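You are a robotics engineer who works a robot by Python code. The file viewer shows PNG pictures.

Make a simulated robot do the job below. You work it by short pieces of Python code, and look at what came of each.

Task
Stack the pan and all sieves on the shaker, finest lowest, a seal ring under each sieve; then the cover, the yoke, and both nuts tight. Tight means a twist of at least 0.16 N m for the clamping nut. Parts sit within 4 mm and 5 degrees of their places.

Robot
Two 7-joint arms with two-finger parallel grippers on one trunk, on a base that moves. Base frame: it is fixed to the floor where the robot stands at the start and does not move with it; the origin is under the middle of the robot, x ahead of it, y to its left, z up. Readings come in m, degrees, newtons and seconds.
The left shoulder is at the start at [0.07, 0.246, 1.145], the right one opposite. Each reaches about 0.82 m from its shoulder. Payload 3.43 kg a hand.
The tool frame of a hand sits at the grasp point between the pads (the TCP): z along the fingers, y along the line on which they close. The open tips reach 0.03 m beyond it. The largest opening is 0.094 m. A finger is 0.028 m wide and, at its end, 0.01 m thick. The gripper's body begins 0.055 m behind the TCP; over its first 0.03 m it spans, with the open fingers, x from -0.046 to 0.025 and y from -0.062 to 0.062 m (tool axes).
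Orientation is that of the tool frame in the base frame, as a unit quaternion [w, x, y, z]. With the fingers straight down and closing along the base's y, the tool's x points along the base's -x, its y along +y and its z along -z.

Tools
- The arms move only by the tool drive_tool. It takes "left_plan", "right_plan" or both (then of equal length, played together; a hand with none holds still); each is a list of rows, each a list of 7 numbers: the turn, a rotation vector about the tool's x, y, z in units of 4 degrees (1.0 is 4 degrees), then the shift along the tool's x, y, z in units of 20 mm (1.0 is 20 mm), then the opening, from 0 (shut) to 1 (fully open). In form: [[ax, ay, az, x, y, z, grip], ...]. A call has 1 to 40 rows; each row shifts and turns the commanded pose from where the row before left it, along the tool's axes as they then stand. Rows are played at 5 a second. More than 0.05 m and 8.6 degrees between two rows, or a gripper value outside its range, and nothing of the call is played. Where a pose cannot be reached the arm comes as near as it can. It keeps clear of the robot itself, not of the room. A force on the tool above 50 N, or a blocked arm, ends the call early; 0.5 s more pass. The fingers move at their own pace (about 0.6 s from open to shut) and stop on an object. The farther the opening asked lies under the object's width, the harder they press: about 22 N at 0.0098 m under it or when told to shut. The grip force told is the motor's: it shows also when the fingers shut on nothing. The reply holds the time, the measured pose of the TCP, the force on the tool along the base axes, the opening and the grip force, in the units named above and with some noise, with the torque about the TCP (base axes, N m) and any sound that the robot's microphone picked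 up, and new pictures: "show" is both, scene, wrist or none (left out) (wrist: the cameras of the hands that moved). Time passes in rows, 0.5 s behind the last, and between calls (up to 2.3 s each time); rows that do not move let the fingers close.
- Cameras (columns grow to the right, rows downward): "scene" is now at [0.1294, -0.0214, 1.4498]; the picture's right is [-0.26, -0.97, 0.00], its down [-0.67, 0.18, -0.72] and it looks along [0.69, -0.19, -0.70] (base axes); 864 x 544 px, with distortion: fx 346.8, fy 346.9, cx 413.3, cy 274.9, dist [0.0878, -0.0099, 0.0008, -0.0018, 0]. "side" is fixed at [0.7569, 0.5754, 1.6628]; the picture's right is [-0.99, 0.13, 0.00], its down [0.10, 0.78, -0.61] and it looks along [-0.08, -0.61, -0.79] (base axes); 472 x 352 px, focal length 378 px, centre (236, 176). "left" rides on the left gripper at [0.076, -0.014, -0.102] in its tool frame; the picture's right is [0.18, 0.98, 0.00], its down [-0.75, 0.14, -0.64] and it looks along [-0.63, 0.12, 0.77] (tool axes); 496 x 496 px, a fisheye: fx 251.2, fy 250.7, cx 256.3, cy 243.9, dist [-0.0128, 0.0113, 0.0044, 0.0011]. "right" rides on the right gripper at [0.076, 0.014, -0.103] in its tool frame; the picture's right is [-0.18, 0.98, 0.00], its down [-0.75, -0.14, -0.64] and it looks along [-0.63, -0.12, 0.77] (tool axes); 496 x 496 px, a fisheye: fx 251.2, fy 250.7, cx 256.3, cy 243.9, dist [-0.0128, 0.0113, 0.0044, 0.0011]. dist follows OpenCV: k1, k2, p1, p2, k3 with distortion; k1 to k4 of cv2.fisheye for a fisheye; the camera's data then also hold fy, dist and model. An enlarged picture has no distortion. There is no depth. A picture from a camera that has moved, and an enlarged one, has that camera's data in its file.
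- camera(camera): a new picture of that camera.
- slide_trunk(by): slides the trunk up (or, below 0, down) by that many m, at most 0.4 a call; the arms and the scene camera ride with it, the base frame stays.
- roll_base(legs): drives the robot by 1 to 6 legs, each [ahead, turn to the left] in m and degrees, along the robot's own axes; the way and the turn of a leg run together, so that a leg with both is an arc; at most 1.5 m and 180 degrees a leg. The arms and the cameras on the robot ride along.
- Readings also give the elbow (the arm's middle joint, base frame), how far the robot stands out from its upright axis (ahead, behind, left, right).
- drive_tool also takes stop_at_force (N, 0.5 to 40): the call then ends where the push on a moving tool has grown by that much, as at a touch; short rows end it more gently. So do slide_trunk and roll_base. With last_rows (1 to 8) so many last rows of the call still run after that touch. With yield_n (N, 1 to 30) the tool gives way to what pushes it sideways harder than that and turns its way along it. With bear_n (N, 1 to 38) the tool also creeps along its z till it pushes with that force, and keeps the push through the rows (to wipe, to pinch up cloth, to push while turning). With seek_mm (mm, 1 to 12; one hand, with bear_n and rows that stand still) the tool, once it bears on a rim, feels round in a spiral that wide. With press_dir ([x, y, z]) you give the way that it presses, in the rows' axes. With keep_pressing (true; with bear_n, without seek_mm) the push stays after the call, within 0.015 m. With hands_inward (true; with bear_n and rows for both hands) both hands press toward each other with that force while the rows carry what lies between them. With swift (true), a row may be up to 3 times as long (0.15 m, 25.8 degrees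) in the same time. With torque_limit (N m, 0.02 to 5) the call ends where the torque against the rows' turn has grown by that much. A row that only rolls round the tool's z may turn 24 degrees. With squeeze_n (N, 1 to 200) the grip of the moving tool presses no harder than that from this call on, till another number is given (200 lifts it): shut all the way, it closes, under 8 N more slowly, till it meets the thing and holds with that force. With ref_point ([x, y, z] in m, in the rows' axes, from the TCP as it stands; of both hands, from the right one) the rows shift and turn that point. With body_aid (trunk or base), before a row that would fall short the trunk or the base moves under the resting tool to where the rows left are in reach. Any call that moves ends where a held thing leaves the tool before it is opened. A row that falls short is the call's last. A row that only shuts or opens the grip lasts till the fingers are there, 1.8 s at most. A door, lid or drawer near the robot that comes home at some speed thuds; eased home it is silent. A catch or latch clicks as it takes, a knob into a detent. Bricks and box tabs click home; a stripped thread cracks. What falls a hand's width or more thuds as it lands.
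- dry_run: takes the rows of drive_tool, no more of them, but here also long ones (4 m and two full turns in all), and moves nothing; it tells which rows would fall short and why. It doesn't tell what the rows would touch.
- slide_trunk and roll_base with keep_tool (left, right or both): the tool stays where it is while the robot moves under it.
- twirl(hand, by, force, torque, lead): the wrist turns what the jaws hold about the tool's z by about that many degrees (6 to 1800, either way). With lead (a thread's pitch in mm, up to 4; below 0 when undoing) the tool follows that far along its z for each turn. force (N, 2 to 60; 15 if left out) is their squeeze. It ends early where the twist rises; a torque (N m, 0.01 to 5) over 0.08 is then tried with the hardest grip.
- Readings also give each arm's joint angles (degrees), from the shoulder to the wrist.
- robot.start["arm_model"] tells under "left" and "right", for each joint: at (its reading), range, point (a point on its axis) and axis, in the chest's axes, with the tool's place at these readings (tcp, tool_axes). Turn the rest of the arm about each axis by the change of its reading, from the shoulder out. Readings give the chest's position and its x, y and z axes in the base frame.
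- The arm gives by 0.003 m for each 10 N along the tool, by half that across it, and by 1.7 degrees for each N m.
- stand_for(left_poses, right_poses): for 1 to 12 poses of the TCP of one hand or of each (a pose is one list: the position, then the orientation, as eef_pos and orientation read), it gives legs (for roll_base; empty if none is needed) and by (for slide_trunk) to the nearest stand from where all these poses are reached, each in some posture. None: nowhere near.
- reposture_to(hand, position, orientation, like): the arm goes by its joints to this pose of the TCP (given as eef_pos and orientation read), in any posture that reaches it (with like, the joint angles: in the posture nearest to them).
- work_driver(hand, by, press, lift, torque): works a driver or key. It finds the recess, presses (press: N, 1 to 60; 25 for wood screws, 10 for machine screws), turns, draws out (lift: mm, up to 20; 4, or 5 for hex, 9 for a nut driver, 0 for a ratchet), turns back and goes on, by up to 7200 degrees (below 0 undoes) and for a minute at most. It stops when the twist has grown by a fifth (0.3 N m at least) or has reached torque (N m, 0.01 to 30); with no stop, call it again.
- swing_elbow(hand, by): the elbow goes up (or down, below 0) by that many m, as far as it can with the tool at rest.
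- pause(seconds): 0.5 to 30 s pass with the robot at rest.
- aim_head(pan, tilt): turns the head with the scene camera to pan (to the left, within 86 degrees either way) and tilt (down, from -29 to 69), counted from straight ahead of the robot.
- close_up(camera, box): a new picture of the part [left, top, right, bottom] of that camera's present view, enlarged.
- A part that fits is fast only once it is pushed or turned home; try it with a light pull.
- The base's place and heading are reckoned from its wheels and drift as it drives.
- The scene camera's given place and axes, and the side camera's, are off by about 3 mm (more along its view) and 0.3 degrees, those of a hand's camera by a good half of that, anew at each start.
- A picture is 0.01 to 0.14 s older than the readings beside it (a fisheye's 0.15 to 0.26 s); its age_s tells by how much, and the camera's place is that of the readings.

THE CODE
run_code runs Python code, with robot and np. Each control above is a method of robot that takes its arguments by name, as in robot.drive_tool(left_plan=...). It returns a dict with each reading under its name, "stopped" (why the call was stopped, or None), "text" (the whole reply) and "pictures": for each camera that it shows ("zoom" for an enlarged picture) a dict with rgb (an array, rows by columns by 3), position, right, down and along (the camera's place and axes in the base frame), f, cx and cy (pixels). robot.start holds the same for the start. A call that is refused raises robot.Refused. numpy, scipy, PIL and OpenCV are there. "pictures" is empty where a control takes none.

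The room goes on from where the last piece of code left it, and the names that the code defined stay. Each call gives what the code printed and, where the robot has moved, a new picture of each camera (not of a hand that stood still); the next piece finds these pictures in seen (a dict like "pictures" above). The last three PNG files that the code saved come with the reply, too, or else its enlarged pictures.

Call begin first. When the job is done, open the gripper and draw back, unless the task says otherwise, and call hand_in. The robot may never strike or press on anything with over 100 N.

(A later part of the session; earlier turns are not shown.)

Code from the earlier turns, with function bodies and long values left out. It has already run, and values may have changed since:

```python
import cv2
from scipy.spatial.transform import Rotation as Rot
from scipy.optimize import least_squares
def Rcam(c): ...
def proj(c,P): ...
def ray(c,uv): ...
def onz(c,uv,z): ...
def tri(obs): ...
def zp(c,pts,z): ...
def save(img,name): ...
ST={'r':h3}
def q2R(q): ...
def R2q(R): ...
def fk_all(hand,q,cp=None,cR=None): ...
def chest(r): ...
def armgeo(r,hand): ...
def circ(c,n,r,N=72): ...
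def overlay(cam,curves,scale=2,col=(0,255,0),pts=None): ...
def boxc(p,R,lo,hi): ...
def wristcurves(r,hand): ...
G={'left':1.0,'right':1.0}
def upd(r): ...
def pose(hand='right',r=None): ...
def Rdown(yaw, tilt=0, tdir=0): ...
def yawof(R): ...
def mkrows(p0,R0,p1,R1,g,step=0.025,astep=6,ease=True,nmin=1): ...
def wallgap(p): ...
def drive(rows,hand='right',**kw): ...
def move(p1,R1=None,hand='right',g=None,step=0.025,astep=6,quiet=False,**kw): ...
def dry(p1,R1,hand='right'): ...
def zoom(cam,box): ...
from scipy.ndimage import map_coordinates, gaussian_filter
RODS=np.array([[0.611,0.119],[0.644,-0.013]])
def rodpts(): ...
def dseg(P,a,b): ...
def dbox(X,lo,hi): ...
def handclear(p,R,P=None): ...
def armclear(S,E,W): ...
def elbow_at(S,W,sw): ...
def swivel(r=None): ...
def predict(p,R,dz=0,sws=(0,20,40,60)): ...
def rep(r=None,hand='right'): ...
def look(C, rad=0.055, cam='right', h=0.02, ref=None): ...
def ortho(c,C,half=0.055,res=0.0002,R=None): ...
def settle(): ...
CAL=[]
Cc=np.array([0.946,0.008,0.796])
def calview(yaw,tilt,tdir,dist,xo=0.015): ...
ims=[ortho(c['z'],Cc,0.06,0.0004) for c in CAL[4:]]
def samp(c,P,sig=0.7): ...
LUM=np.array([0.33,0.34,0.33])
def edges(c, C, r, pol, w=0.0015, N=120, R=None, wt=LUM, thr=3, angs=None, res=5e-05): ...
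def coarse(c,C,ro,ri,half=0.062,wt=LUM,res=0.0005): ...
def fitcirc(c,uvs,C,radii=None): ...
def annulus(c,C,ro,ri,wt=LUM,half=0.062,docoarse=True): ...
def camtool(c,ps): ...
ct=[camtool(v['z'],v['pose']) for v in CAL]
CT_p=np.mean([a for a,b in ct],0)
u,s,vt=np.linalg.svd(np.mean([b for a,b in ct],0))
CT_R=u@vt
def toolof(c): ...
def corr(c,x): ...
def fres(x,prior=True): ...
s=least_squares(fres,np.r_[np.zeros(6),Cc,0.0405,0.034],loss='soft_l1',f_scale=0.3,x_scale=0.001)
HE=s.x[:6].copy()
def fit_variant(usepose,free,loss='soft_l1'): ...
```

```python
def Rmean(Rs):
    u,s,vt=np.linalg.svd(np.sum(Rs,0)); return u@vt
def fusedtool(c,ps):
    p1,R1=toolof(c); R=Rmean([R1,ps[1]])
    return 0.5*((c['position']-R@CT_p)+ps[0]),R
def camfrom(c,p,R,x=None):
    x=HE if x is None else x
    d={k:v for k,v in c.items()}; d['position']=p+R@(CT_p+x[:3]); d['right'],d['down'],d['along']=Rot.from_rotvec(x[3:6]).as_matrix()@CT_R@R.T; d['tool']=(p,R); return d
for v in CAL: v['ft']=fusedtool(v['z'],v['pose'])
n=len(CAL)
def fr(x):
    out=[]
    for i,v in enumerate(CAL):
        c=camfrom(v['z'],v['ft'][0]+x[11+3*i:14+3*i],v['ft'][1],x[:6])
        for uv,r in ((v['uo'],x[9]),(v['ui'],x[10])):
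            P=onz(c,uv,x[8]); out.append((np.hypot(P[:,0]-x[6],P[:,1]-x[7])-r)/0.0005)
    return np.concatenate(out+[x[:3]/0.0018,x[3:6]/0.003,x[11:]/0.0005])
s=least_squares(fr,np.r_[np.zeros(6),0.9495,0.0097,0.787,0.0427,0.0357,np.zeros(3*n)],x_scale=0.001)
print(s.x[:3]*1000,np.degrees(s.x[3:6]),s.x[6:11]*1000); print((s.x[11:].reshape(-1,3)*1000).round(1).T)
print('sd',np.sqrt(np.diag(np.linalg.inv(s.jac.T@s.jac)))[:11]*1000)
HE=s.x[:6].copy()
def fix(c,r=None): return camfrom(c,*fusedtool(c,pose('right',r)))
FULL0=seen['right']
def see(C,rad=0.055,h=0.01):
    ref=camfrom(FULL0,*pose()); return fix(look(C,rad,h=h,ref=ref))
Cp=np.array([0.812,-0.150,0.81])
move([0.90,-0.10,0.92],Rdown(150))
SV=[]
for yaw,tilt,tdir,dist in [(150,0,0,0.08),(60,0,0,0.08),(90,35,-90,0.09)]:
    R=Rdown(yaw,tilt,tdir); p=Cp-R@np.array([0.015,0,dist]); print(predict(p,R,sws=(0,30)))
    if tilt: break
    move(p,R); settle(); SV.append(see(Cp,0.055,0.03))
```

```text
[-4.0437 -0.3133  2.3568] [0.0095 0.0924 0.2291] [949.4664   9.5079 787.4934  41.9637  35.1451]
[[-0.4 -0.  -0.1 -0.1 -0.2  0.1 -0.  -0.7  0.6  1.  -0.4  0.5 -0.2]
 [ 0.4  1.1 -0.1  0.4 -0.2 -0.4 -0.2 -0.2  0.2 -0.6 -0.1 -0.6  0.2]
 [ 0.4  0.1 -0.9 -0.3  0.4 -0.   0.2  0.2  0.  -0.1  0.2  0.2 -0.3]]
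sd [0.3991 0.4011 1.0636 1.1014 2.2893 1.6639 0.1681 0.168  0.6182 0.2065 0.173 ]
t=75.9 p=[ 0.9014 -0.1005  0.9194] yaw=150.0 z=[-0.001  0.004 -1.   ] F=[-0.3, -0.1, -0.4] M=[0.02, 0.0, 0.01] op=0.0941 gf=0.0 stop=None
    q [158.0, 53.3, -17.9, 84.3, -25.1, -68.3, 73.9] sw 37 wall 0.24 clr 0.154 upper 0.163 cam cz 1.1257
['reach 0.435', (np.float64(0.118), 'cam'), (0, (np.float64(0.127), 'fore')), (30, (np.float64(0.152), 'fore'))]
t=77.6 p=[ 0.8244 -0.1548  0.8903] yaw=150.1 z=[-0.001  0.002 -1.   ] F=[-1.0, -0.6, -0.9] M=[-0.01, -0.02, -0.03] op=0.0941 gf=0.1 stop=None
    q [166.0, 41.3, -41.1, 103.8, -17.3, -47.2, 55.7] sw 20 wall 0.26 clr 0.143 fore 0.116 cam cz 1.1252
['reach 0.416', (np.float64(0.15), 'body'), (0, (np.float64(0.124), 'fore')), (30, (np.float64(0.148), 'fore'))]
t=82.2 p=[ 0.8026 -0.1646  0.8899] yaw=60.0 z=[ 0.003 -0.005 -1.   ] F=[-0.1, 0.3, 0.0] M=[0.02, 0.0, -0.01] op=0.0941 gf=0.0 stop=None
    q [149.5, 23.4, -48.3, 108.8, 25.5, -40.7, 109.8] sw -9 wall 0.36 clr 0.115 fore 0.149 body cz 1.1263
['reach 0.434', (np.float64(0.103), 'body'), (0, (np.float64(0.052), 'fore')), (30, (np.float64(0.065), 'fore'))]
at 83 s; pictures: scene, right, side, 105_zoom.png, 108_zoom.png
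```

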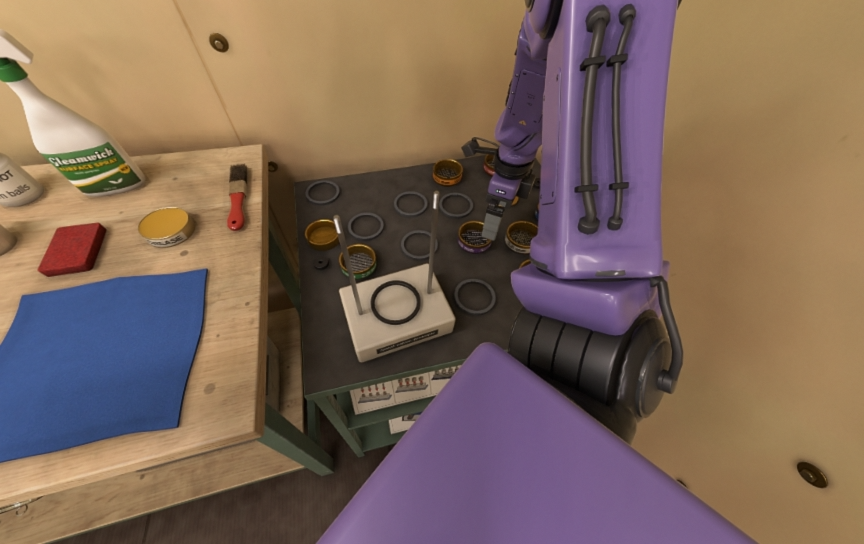

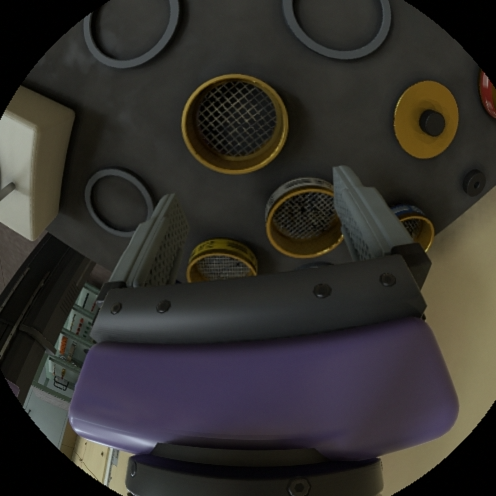

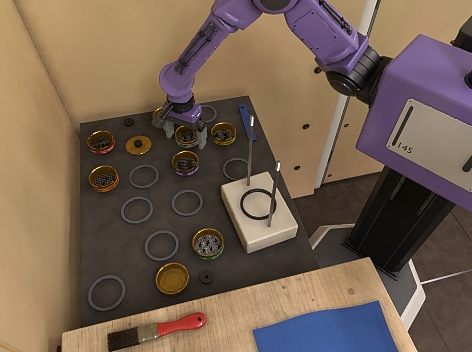

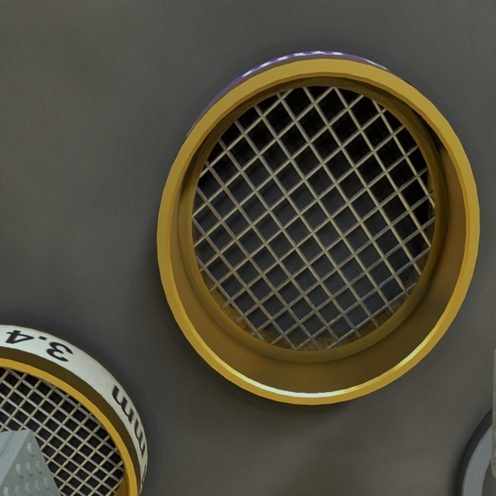

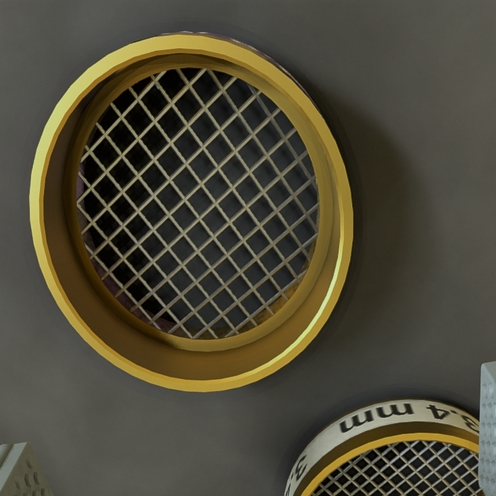

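```python
move([0.86,-0.06,0.90],Rdown(150))
def grip(g,**kw):
    r=drive([[0,0,0,0,0,0,g]],**kw); return r
def toolcam(c,x=None):
    return camfrom(c,np.zeros(3),np.eye(3),x)
FT=[]
for g in (1.0,0.6,0.2):
    grip(g); r=settle(); op=r['right_opening']
    for sgn in (-1,1):
        ref=toolcam(FULL0); uv=proj(ref,[0,sgn*(op/2+0.003),0.022])[0]
        z=toolcam(zoom('right',[uv[0]-42,uv[1]-42,uv[0]+42,uv[1]+42]))
        FT.append((op,sgn,z))
ims=[]
for op,sgn,z in FT:
    ims.append(overlay(z,boxc(np.zeros(3),np.eye(3),(-0.014,min(sgn*op/2,sgn*(op/2+0.01)),0.0),(0.014,max(sgn*op/2,sgn*(op/2+0.01)),0.03)),scale=1))
    print(op,sgn)
save(np.vstack([np.hstack(ims[0::2]),np.hstack(ims[1::2])]),'o1.png')
```

```text
t=86.6 p=[ 0.86   -0.0601  0.9019] yaw=149.7 z=[ 0.001 -0.004 -1.   ] F=[-0.9, 0.4, -1.0] M=[0.02, 0.03, 0.02] op=0.0941 gf=0.1 stop=None
    q [148.9, 32.1, -26.2, 95.4, -2.5, -50.1, 59.0] sw 9 wall 0.34 clr 0.106 fore 0.118 cam cz 1.1259
0.0941 -1
0.0941 1
0.0561 -1
0.0561 1
0.0189 -1
0.0189 1
at 90 s; pictures: scene, right, side, o1.png
```

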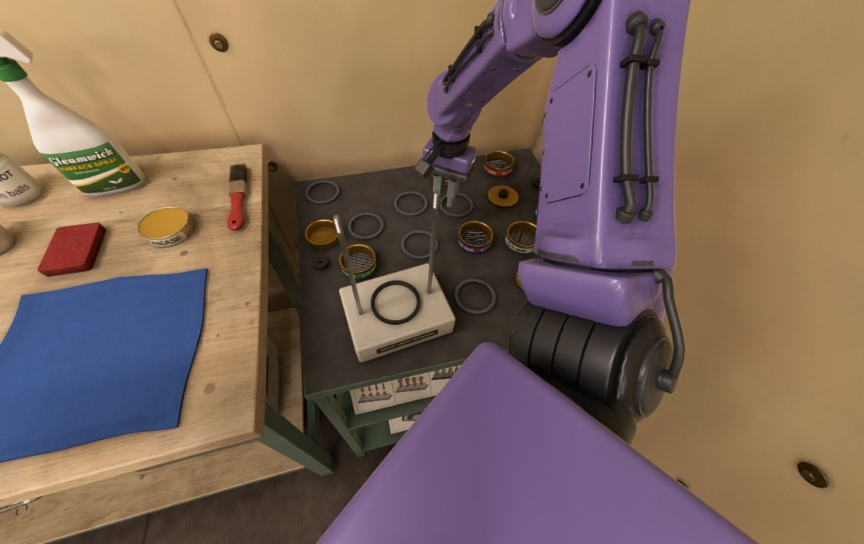

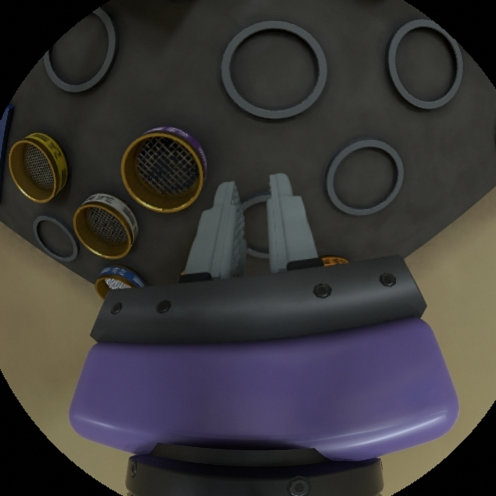

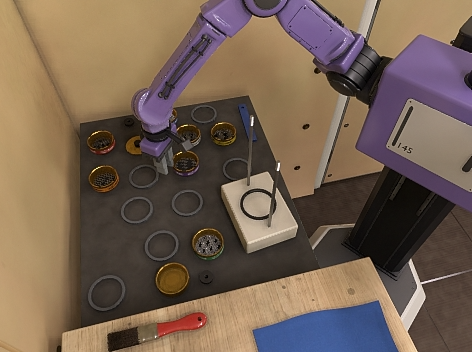

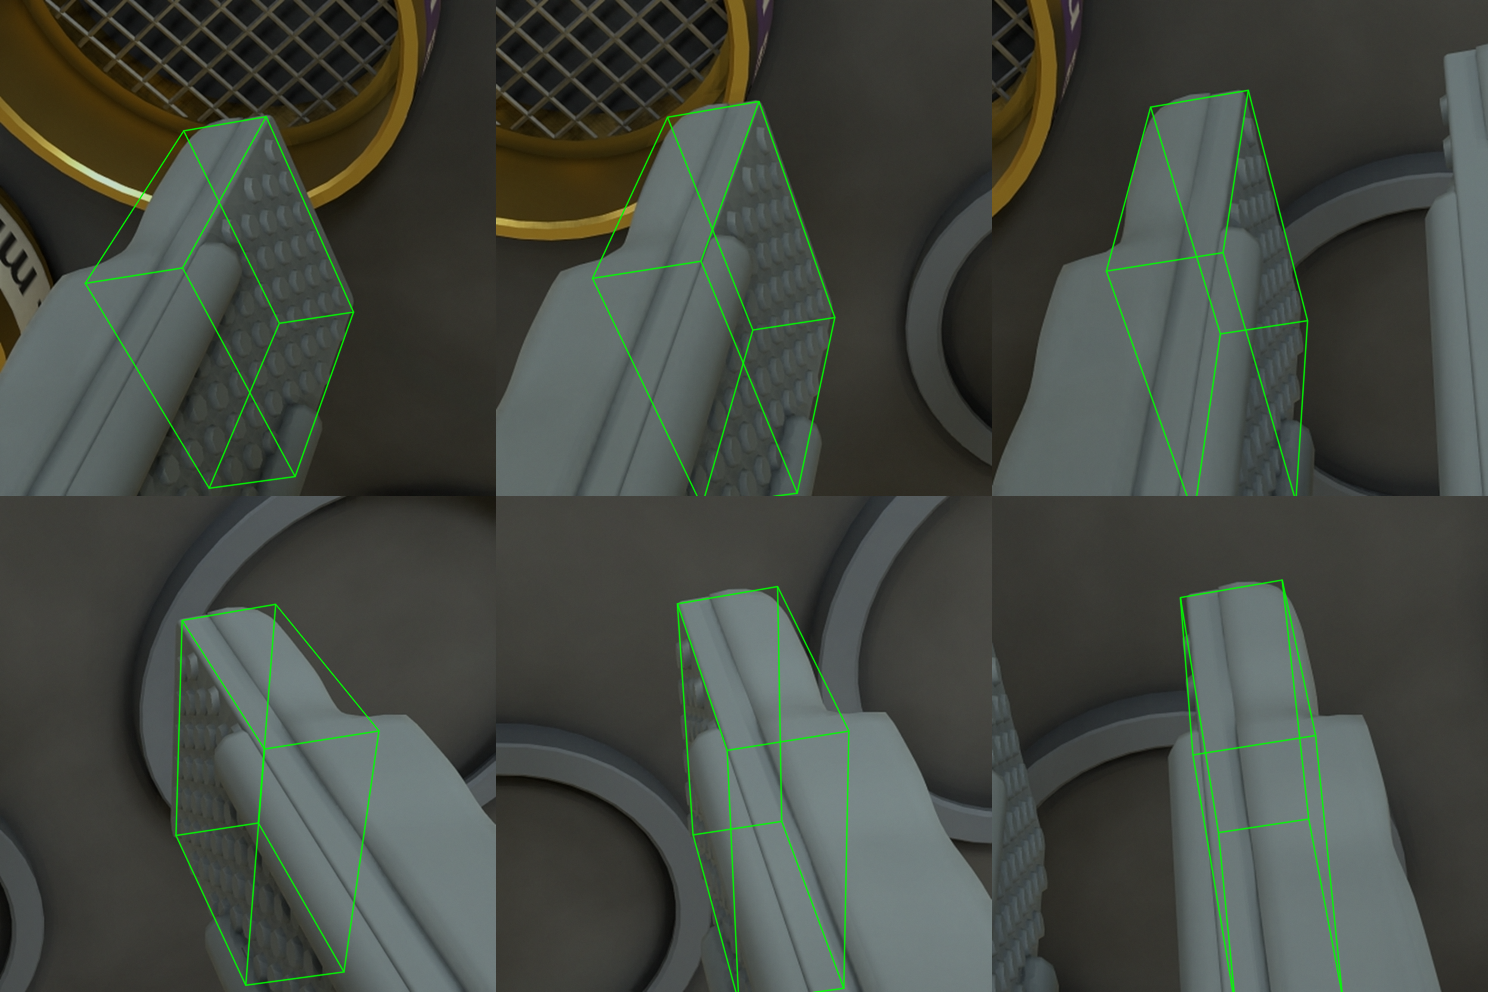

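```python
grip(1.0)
YEL=np.array([0.5,0.5,-1.0])
def multifit(views,uvs,C,radii,fixr=False):
    def f(x):
        out=[]
        for c,us in zip(views,uvs):
            for k,uv in enumerate(us):
                if len(uv)==0: continue
                P=onz(c,uv,x[2]); out.append((np.hypot(P[:,0]-x[0],P[:,1]-x[1])-(radii[k] if fixr else x[3+k]))*1000)
        return np.concatenate(out)
    s=least_squares(f,np.r_[C,[] if fixr else radii],loss='cauchy',f_scale=0.2,x_scale=0.001); return s.x,np.median(np.abs(s.fun))
uvs=[]
for c in SV:
    C,ro,ri,e,n,uo,ui=annulus(c,Cp,0.038,0.035,wt=YEL); print(C,ro,ri,e,n); uvs.append([uo,ui])
x,e=multifit(SV,uvs,C,[ro,ri]); print(x*1000,e)
Cp=x[:3]
save(np.hstack([ortho(c,Cp,0.045,0.00012) for c in SV]),'o1.png')
zz=zoom('scene',[440,205,560,270])
```

```text
[ 0.8135 -0.1295  0.81  ] 0.0385232192068713 0.03531655883004272 0.06168343625619077 221
[ 0.8121 -0.1299  0.81  ] 0.03847262018124096 0.03528500751436377 0.06621461608704443 228
[ 812.7534 -129.3112  813.0953   37.833    34.6871] 0.12279775455157488
at 91 s; pictures: scene, right, side, o1.png
```

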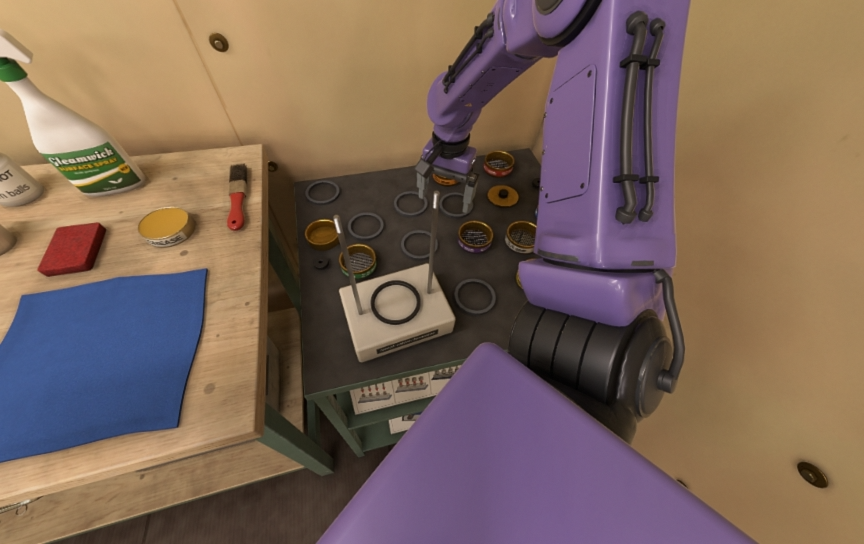

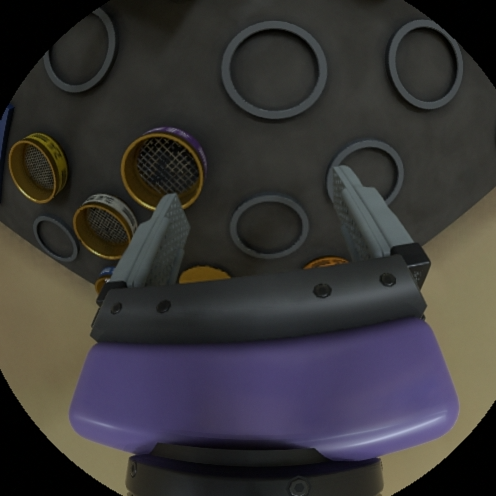

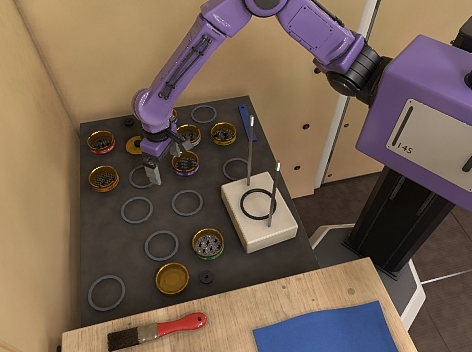

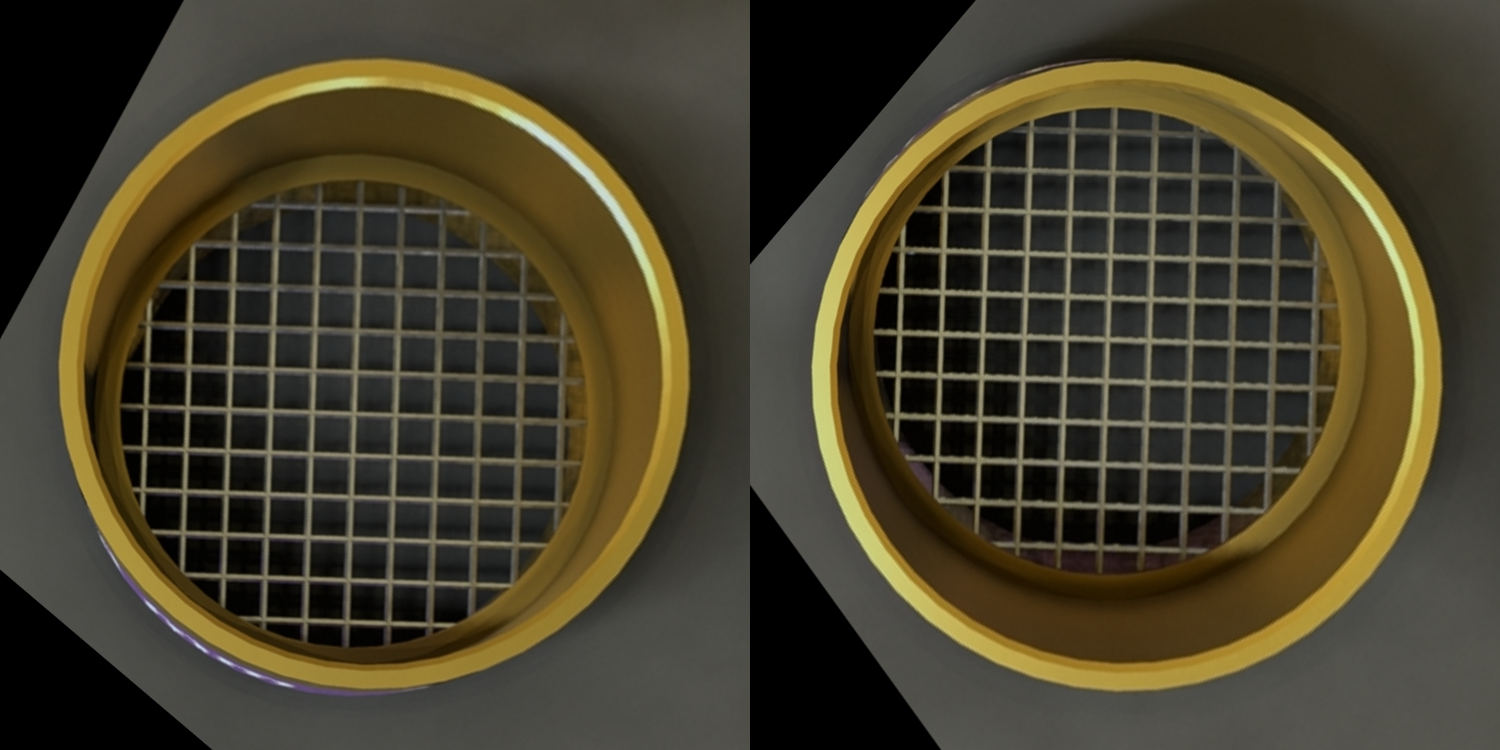

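```python
move([0.86,-0.06,1.02],Rdown(170))
upd(robot.slide_trunk(by=0.12)); rep()
SH=[]
def seebox(pts,m=12):
    ref=camfrom(FULL0,*pose()); uv=proj(ref,pts); lo=np.maximum(uv.min(0)-m,0); hi=np.minimum(uv.max(0)+m,496)
    return fix(zoom('right',[lo[0],lo[1],hi[0],hi[1]]))
move([0.80,0.02,1.17],Rdown(190))
move([0.66,0.06,1.17],Rdown(194)); settle()
SH.append(fix(robot.camera(camera='right')['pictures']['right']))
SH.append(see([0.628,0.066,0.85],0.10))
```

```text
t=92.6 p=[ 0.8617 -0.06    1.0208] yaw=169.7 z=[ 0.     0.004 -1.   ] F=[0.0, -0.2, 0.0] M=[-0.01, -0.01, 0.01] op=0.0935 gf=0.2 stop=None
    q [164.7, 30.2, -26.5, 92.8, -1.6, -70.9, 48.9] sw 18 wall 0.31 clr 0.162 fore 0.112 cam cz 1.1252
t=94.6 p=[ 0.8612 -0.0588  1.1409] yaw=169.7 z=[-0.002  0.004 -1.   ] F=[0.1, -0.3, 0.0] M=[0.02, -0.03, -0.02] op=0.0935 gf=0.1 stop=None
    q [164.3, 29.8, -26.7, 92.9, -0.9, -70.6, 48.4] sw 17 wall 0.31 clr 0.236 upper 0.17 cam cz 1.246
t=96.5 p=[0.8026 0.0194 1.1728] yaw=190.1 z=[ 0.    -0.002 -1.   ] F=[-0.3, 0.0, -0.1] M=[0.02, 0.02, 0.03] op=0.0935 gf=0.1 stop=None
    q [168.6, 20.8, -18.3, 102.7, 1.7, -71.3, 39.3] sw 16 wall 0.34 clr 0.235 upper 0.151 fing cz 1.2439
t=98.2 p=[0.691  0.0518 1.1699] yaw=193.0 z=[ 0.002 -0.002 -1.   ] F=[0.0, -0.4, -0.2] M=[-0.05, -0.01, -0.02] op=0.0935 gf=0.1 stop=None
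    q [169.8, -19.1, -26.2, 123.8, 44.1, -67.8, 10.5] sw -23 wall 0.49 clr 0.235 upper 0.06 fing cz 1.2438
    TEXT: ["right hand out of reach, approached as far as the arm can: row 6 (row 6: the arm would meet the robot's body; short by 0.008 m and 0.0 degrees)"]
at 99 s; pictures: scene, right, left, side, 133_zoom.png
```

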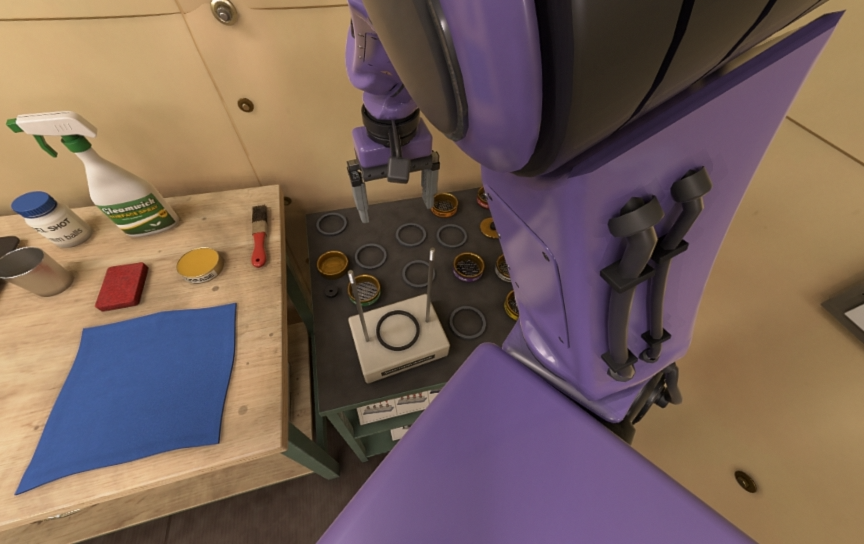

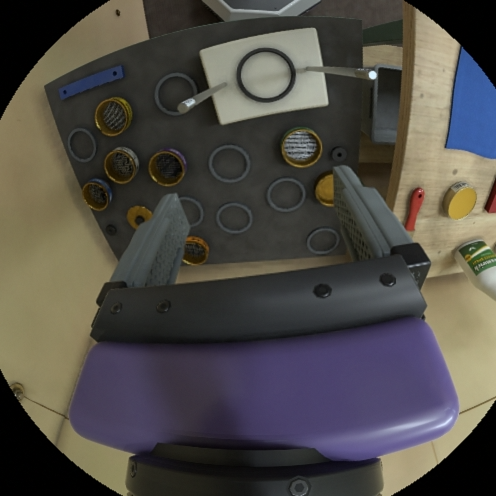

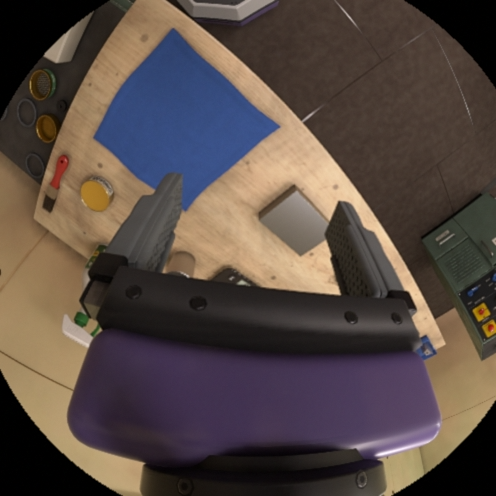

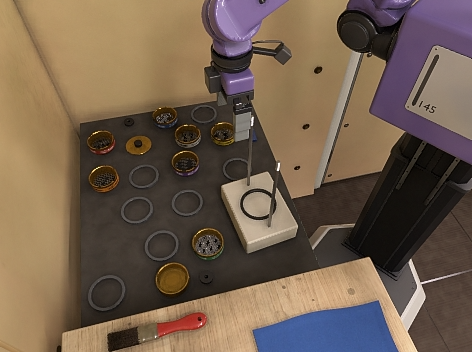

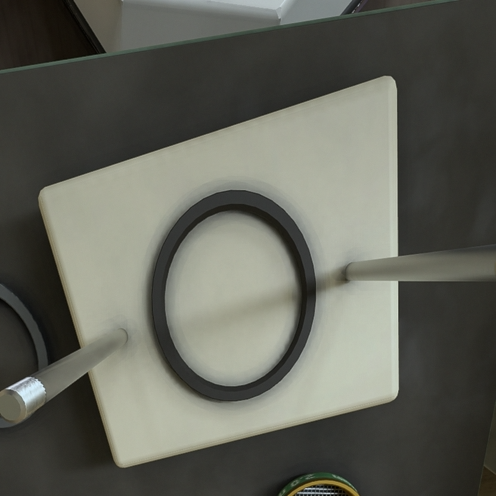

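```python
def ik(p,R,sw,q0=None,dz=0,cst=None):
    cp,cR=cst or chest(ST['r']); cp=cp+[0,0,dz]; q0=np.array(ST['r']['right_joint angles'] if q0 is None else q0,float)
    S=fk_all('right',q0,cp,cR)[0][1]; W=np.array(p)-R[:,2]*0.19; E=elbow_at(S,W,sw)
    if E is None: return None
    def f(q):
        P,A,t,Rt=fk_all('right',q,cp,cR)
        return np.r_[(t-p)*100,Rot.from_matrix(Rt@R.T).as_rotvec()*20,(P[3]-E)*20,(q-q0)*1e-4]
    s=least_squares(f,q0); return s.x.round(0)
qn=[150,50,20,110,-20,-70,20]
for z in (0.89,1.0,1.12,1.17):
    for sw in (20,40,60,80):
        print(z,sw,ik(np.array([0.628,0.07,z]),Rdown(244),sw,qn),predict([0.628,0.07,z],Rdown(244),sws=(sw,)))
```

```text
0.89 20 [132.  24.   2. 128. -80. -20.  52.] ['reach 0.329', (np.float64(-0.002), 'wrist'), (20, (np.float64(0.02), 'fore'))]
0.89 40 [130.  43.   9. 128. -86. -40.  57.] ['reach 0.329', (np.float64(-0.002), 'wrist'), (40, (np.float64(0.007), 'fore'))]
0.89 60 [122.  62.  23. 128. -88. -59.  58.] ['reach 0.329', (np.float64(-0.002), 'wrist'), (60, (np.float64(-0.011), 'fore'))]
0.89 80 [ 86.  76.  63. 128. -89. -79.  59.] ['reach 0.329', (np.float64(-0.002), 'wrist'), (80, (np.float64(-0.031), 'fore'))]
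1.0 20 [158.  22.  -2. 136. -40. -31.  21.] ['reach 0.290', (np.float64(0.008), 'body'), (20, (np.float64(0.097), 'fore'))]
1.0 40 [158.  42.   2. 136. -58. -49.  41.] ['reach 0.290', (np.float64(0.008), 'body'), (40, (np.float64(0.086), 'fore'))]
1.0 60 [154.  61.  10. 136. -65. -69.  52.] ['reach 0.290', (np.float64(0.008), 'body'), (60, (np.float64(0.073), 'fore'))]
1.0 80 [132.  79.  36. 136. -68. -91.  60.] ['reach 0.290', (np.float64(0.008), 'body'), (80, (np.float64(0.058), 'fore'))]
1.12 20 [181.  19.  -3. 136. -12. -55.  10.] ['reach 0.292', (np.float64(0.019), 'fing'), (20, (np.float64(0.199), 'fore'))]
1.12 40 [181.  39.   2. 136. -29. -68.  32.] ['reach 0.292', (np.float64(0.019), 'fing'), (40, (np.float64(0.189), 'fore'))]
1.12 60 [178.  58.   9. 136. -38. -86.  49.] ['reach 0.292', (np.float64(0.019), 'fing'), (60, (np.float64(0.177), 'fore'))]
1.12 80 [ 162.   77.   29.  136.  -40. -107.   64.] ['reach 0.292', (np.float64(0.019), 'fing'), (80, (np.float64(0.161), 'fore'))]
1.17 20 [188.  18.  -2. 133.  -4. -67.  11.] ['reach 0.307', (np.float64(0.045), 'fing'), (20, (np.float64(0.235), 'upper'))]
1.17 40 [187.  38.   4. 133. -19. -78.  31.] ['reach 0.307', (np.float64(0.045), 'fing'), (40, (np.float64(0.232), 'fore'))]
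1.17 60 [184.  57.  12. 133. -27. -94.  49.] ['reach 0.307', (np.float64(0.045), 'fing'), (60, (np.float64(0.221), 'fore'))]
1.17 80 [ 165.   74.   35.  133.  -28. -114.   67.] ['reach 0.307', (np.float64(0.045), 'fing'), (80, (np.float64(0.202), 'fore'))]
at 99 s; pictures: none, as the robot has not moved
```

```python
def gridortho(c,C,half,res,step=0.05):
    im=ortho(c,C,half,res).copy(); n=im.shape[0]
    for v in np.arange(np.ceil((C[0]-half)/step)*step,C[0]+half,step):
        i=int(round((n-1)/2-(v-C[0])/res)); cv2.line(im,(0,i),(8,i),(0,255,0),1); cv2.putText(im,'%.2f'%v,(10,i+4),0,0.4,(0,255,0),1)
    for v in np.arange(np.ceil((C[1]-half)/step)*step,C[1]+half,step):
        j=int(round((n-1)/2-(v-C[1])/res)); cv2.line(im,(j,0),(j,8),(0,255,0),1); cv2.putText(im,'%.2f'%v,(j-15,20),0,0.4,(0,255,0),1)
    return im
save(gridortho(SH[0],[0.8,-0.05,0.787],0.42,0.0008),'o1.png')
save(gridortho(SH[1],[0.628,0.07,0.845],0.11,0.00025,0.02),'o2.png')
```

```text
at 99 s; pictures: o1.png, o2.png
```

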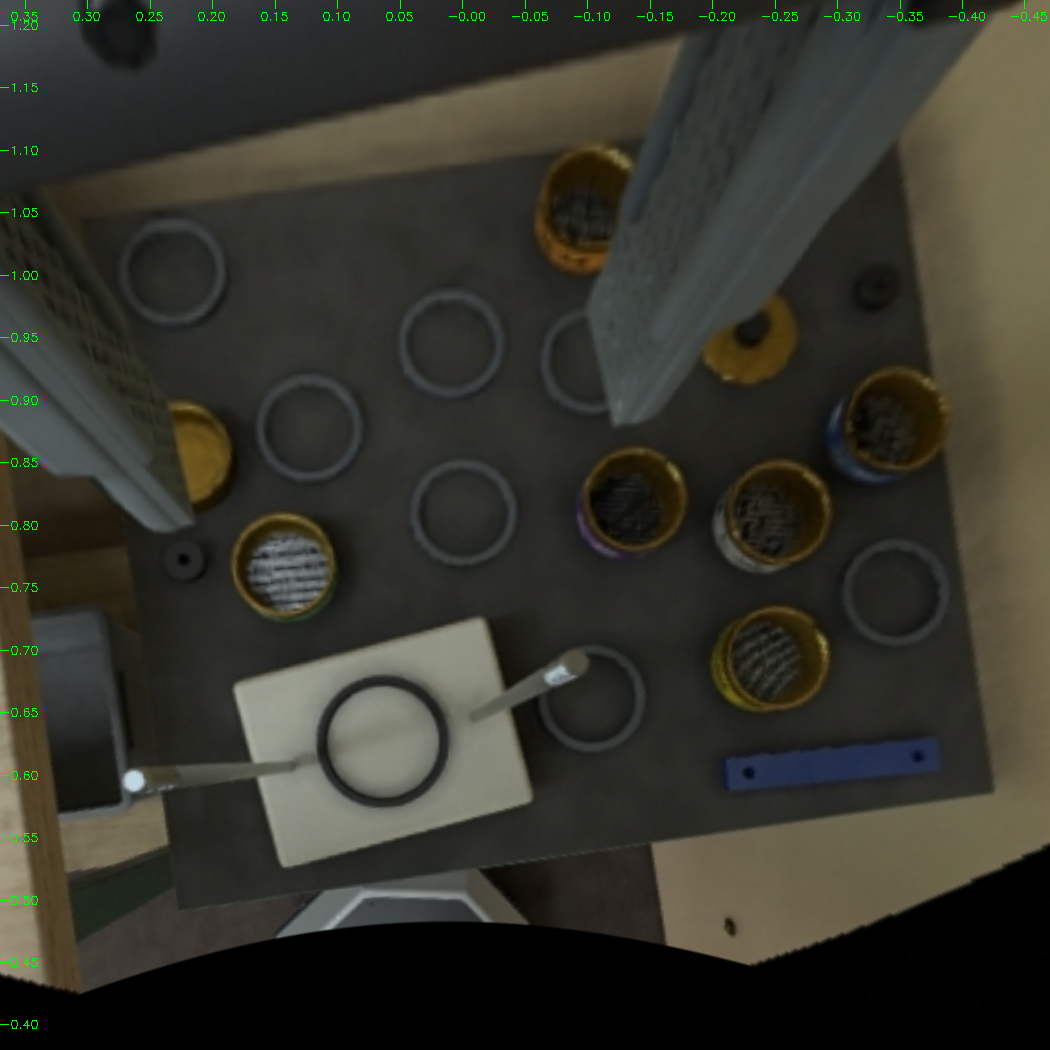

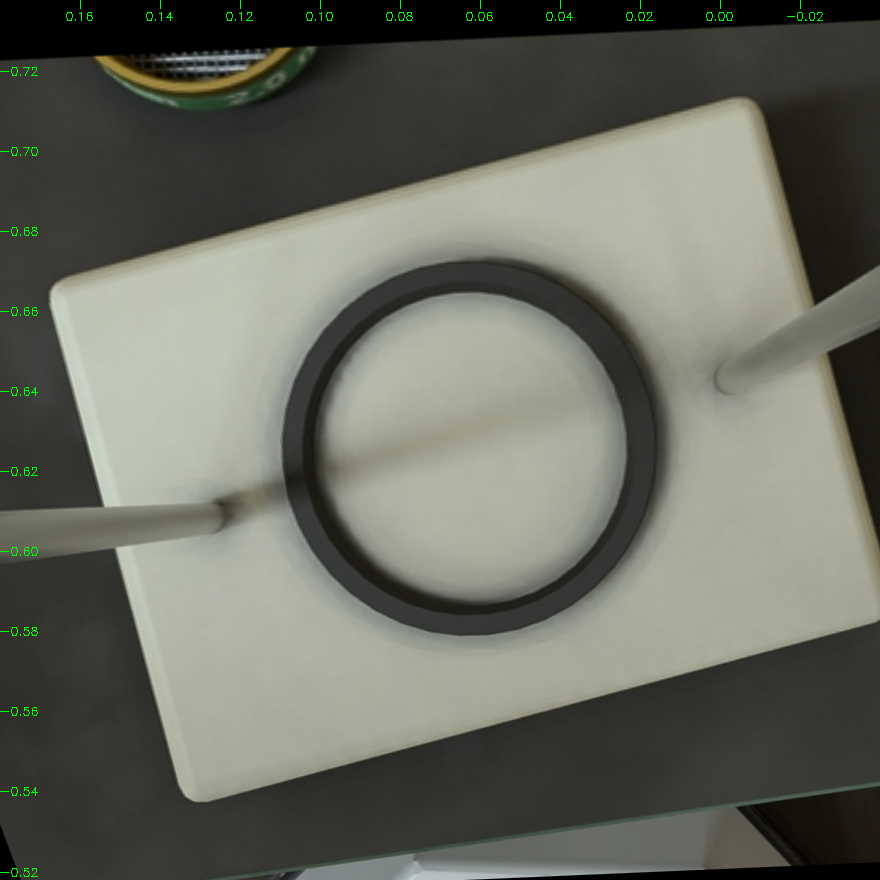

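```python
MAP=dict(A=(1.002,0.231),B=(0.878,0.122),C=(0.947,0.009),D=(0.810,-0.001),E=(0.932,-0.105),F=(0.661,-0.103),G=(0.746,-0.346),
 pan=(0.848,0.219),green=(0.759,0.139),purple=(0.813,-0.129),white=(0.802,-0.241),yellow=(0.692,-0.239),blue=(0.873,-0.335),orange=(1.046,-0.103),red=(1.065,-0.237),
 cover=(0.95,-0.229),nut1=(0.771,0.222),nut2=(0.988,-0.329),yoke=(0.6085,-0.2965),seat=(0.626,0.063),rodL=(0.609,0.128),rodR=(0.643,-0.0025))
TF={'th':0.0,'t':np.zeros(2)}
def R2(th): c,s=np.cos(np.radians(th)),np.sin(np.radians(th)); return np.array([[c,-s],[s,c]])
def at(n,z=None):
    p=R2(TF['th'])@np.array(MAP[n] if isinstance(n,str) else n)+TF['t']; return p if z is None else np.r_[p,z]
def setrods():
    global RODS; RODS=np.array([at('rodL'),at('rodR')])
setrods()
def wallgap(p):
    q=R2(-TF['th'])@(np.array(p[:2])-TF['t']); return (q[1]-(-0.535+0.155*q[0]))*0.988
move([0.80,0.14,1.15],Rdown(215))
print(predict(at('pan',0.825),Rdown(215)))
move(at('pan',1.0),Rdown(215))
```

```text
t=101.0 p=[0.8012 0.139  1.1499] yaw=214.8 z=[-0.001 -0.003 -1.   ] F=[0.0, -0.9, 0.2] M=[0.03, 0.05, 0.04] op=0.0935 gf=0.0 stop=None
    q [148.8, -4.3, -20.9, 92.2, 35.9, -71.1, 3.9] sw -15 wall 0.48 clr 0.237 upper 0.153 fing cz 1.2444
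['reach 0.596', (np.float64(0.14), 'cam'), (0, (np.float64(0.06), 'fore')), (20, (np.float64(0.05), 'elbow')), (40, (np.float64(0.03), 'elbow')), (60, (np.float64(0.007), 'elbow'))]
t=103.5 p=[0.8453 0.2177 0.9986] yaw=215.4 z=[-0.004  0.005 -1.   ] F=[1.3, -0.3, 0.8] M=[-0.02, 0.02, 0.01] op=0.0935 gf=0.0 stop=None
    q [119.3, -1.7, -16.5, 67.9, 36.4, -63.4, 6.9] sw -15 wall 0.52 clr 0.156 fore 0.137 cam cz 1.245
at 103 s; pictures: scene, right, side
```

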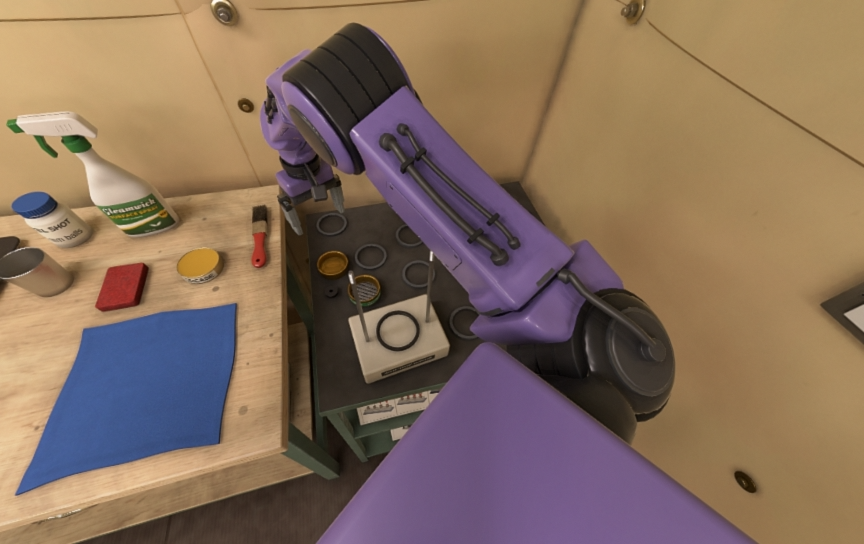

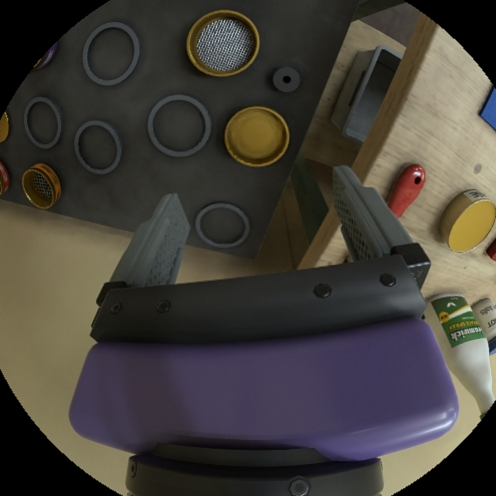

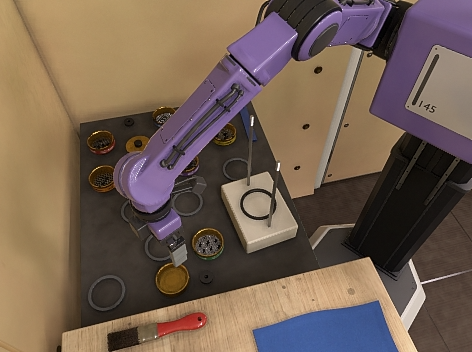

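```python
print(predict(at('pan',0.82),Rdown(215),sws=(-20,-10,0,10)))
RS_O,RS_I=0.0379,0.0347
RR_O,RR_I=0.04196,0.03515
def meas(C,kind,tag=None,view=None,fixz=False,half=0.066):
    ro,ri,wt=(RR_O,RR_I,LUM) if kind=='ring' else (RS_O,RS_I,YEL)
    c=view or see(C,ro+0.018,0.0)
    C1,a,b,e,n,uo,ui=annulus(c,C,ro,ri,wt=wt,half=half)
    x,e2=multifit([c],[[uo,ui] if kind=='ring' else [uo]],C1,[ro,ri],fixr=True)
    p,R=c['tool']; loc=R.T@(x-p)
    print(f'  meas {kind}: C={x} (at given z {C1[:2]}, r {a*1000:.2f} {b*1000:.2f}) e={e:.3f}/{e2:.3f} n={n} tool={(loc*1000).round(2)}')
    if tag:
        im=overlay(c,[circ(x,[0,0,1],ro),circ(x,[0,0,1],ri)],scale=1); save(im,tag)
    return x,loc,c
move(at('pan',0.885),Rdown(215)); settle()
x,loc,c=meas(at('pan',0.808),'sieve','o1.png')
```

```text
['reach 0.599', (np.float64(0.14), 'cam'), (-20, (np.float64(0.04), 'fore')), (-10, (np.float64(0.048), 'fore')), (0, (np.float64(0.055), 'fore')), (10, (np.float64(0.053), 'elbow'))]
t=105.3 p=[0.8504 0.2183 0.8875] yaw=214.9 z=[ 0.  0. -1.] F=[0.7, -0.1, 0.0] M=[-0.01, -0.01, 0.04] op=0.0935 gf=0.0 stop=None
    q [102.2, -0.6, -17.1, 57.2, 37.8, -56.0, 4.5] sw -18 wall 0.53 clr 0.087 fore 0.142 cam cz 1.2473
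  meas sieve: C=[0.8535 0.2226 0.8054] (at given z [0.8525 0.2221], r 37.36 35.16) e=0.042/0.032 n=206 tool=[-3.88  1.45 81.71]
at 106 s; pictures: scene, right, side, o1.png
```

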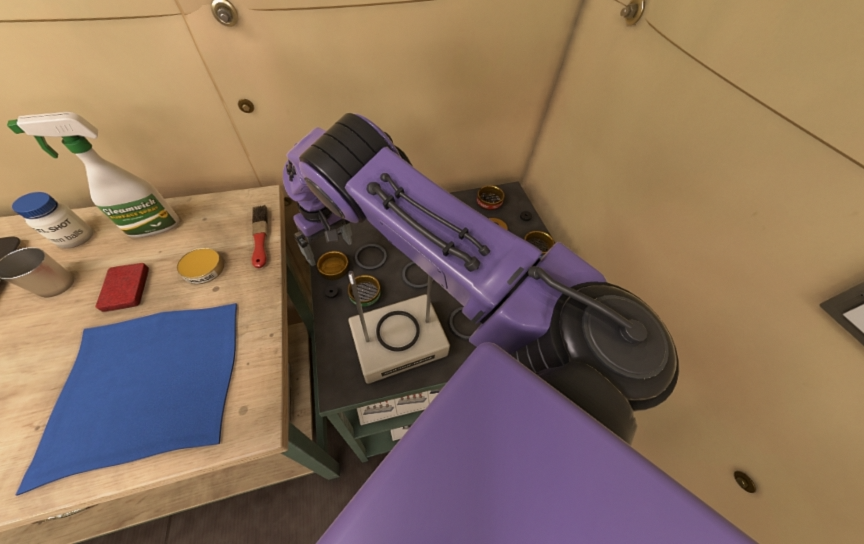

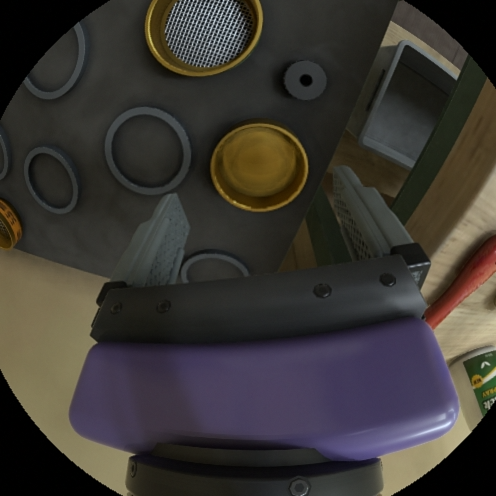

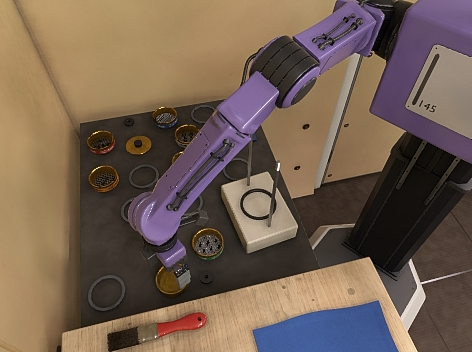

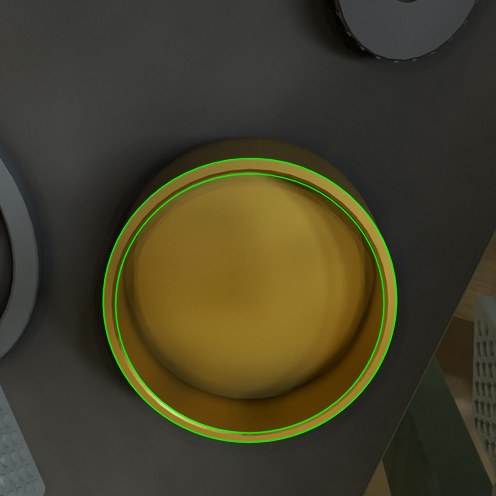

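```python
def relt(d,g=None,step=0.02,quiet=False,rot=None,**kw):
    # shift in the tool's axes
    d=np.array(d,float); g=G['right'] if g is None else g
    R1=np.eye(3) if rot is None else Rot.from_rotvec(np.radians(rot)).as_matrix()
    r=drive(mkrows(np.zeros(3),np.eye(3),d,R1,g,step),**kw)
    if not quiet: rep(r)
    return r
def relw(d,**kw): return relt(pose()[1].T@np.array(d,float),**kw)
upd(robot.swing_elbow(hand='right',by=0.008)); rep()
settle(); x,loc,c=meas(x,'sieve')
relt([loc[0],loc[1],loc[2]-0.040]); settle()
x,loc,c=meas(x,'sieve','o1.png')
```

```text
t=106.7 p=[0.8506 0.2183 0.8872] yaw=214.9 z=[ 0.001  0.003 -1.   ] F=[-0.1, 0.1, -0.9] M=[-0.01, 0.02, -0.01] op=0.0935 gf=0.1 stop=None
    q [103.8, 3.1, -10.7, 57.7, 27.8, -54.8, 8.4] sw -10 wall 0.52 clr 0.092 fore 0.142 cam cz 1.242
  meas sieve: C=[0.8536 0.2225 0.8053] (at given z [0.8536 0.2224], r 37.88 35.65) e=0.047/0.043 n=203 tool=[-3.84  1.36 81.82]
t=108.8 p=[0.8515 0.2237 0.8442] yaw=214.9 z=[ 0.  0. -1.] F=[0.4, 0.7, 0.0] M=[-0.02, -0.01, -0.01] op=0.0935 gf=0.1 stop=None
    q [95.3, 3.7, -10.0, 48.7, 27.8, -55.3, 9.7] sw -10 wall 0.52 clr 0.062 fore 0.145 cam cz 1.2421
  meas sieve: C=[0.852  0.2227 0.8032] (at given z [0.851  0.2222], r 37.33 35.13) e=0.053/0.033 n=216 tool=[ 0.52 -1.13 41.82]
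at 109 s; pictures: scene, right, side, o1.png
```

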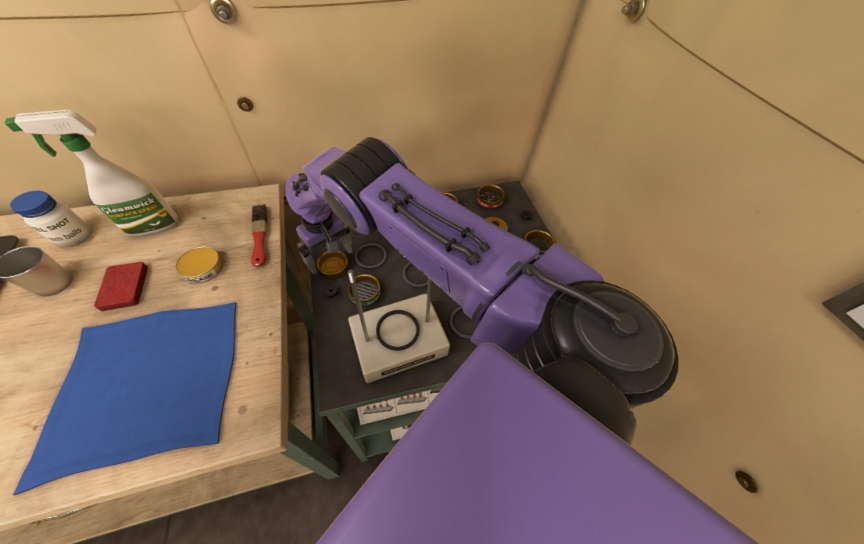

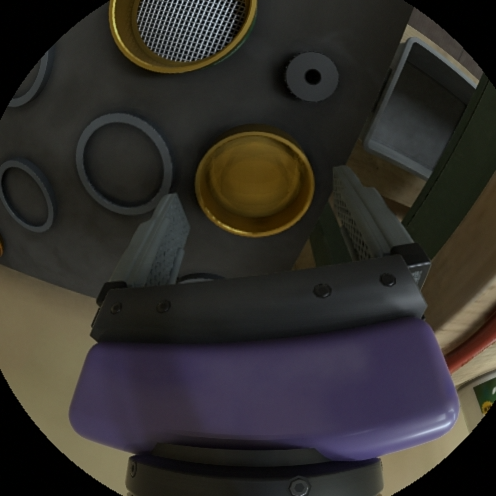

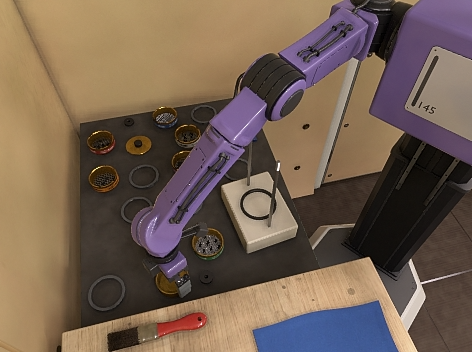

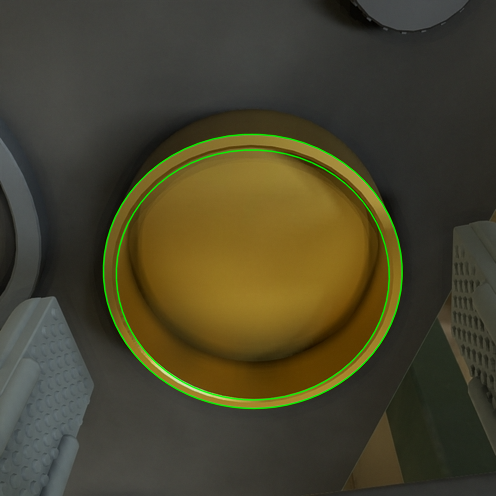

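```python
def z_for(c,uv,C,r):
    zs=np.linspace(C[2]-0.045,C[2]+0.002,471); e=[abs(np.hypot(*(onz(c,[uv],z)[0][:2]-C[:2]))-r) for z in zs]
    return C[2]-zs[int(np.argmin(e))]
print('pan h',z_for(c,(252,110),x,0.0379))
v=CAL[4]; cc=camfrom(v['z'],*v['ft']); C1,a,b,e,n,uo,ui=annulus(cc,[0.9495,0.0095,0.7875],RR_O,RR_I)
save(overlay(cc,[circ(C1-[0,0,h],[0,0,1],a) for h in (0,0.004,0.006)],scale=2),'o2.png')
relt([loc[0],loc[1],loc[2]-0.018],stop_at_force=5); settle()
x,loc,c=meas(x,'sieve')
```

```text
pan h 0.02100000000000002
t=110.8 p=[0.8516 0.2228 0.8208] yaw=214.9 z=[ 0.  0. -1.] F=[1.0, 0.2, -0.1] M=[-0.02, -0.01, -0.01] op=0.0935 gf=0.1 stop=None
    q [90.5, 4.2, -9.6, 43.7, 27.8, -55.4, 10.1] sw -10 wall 0.51 clr 0.046 elbow 0.145 cam cz 1.2421
  meas sieve: C=[0.8522 0.2227 0.8025] (at given z [0.8519 0.2225], r 37.67 35.43) e=0.053/0.037 n=214 tool=[-0.47 -0.38 18.08]
at 111 s; pictures: scene, right, side, o2.png
```

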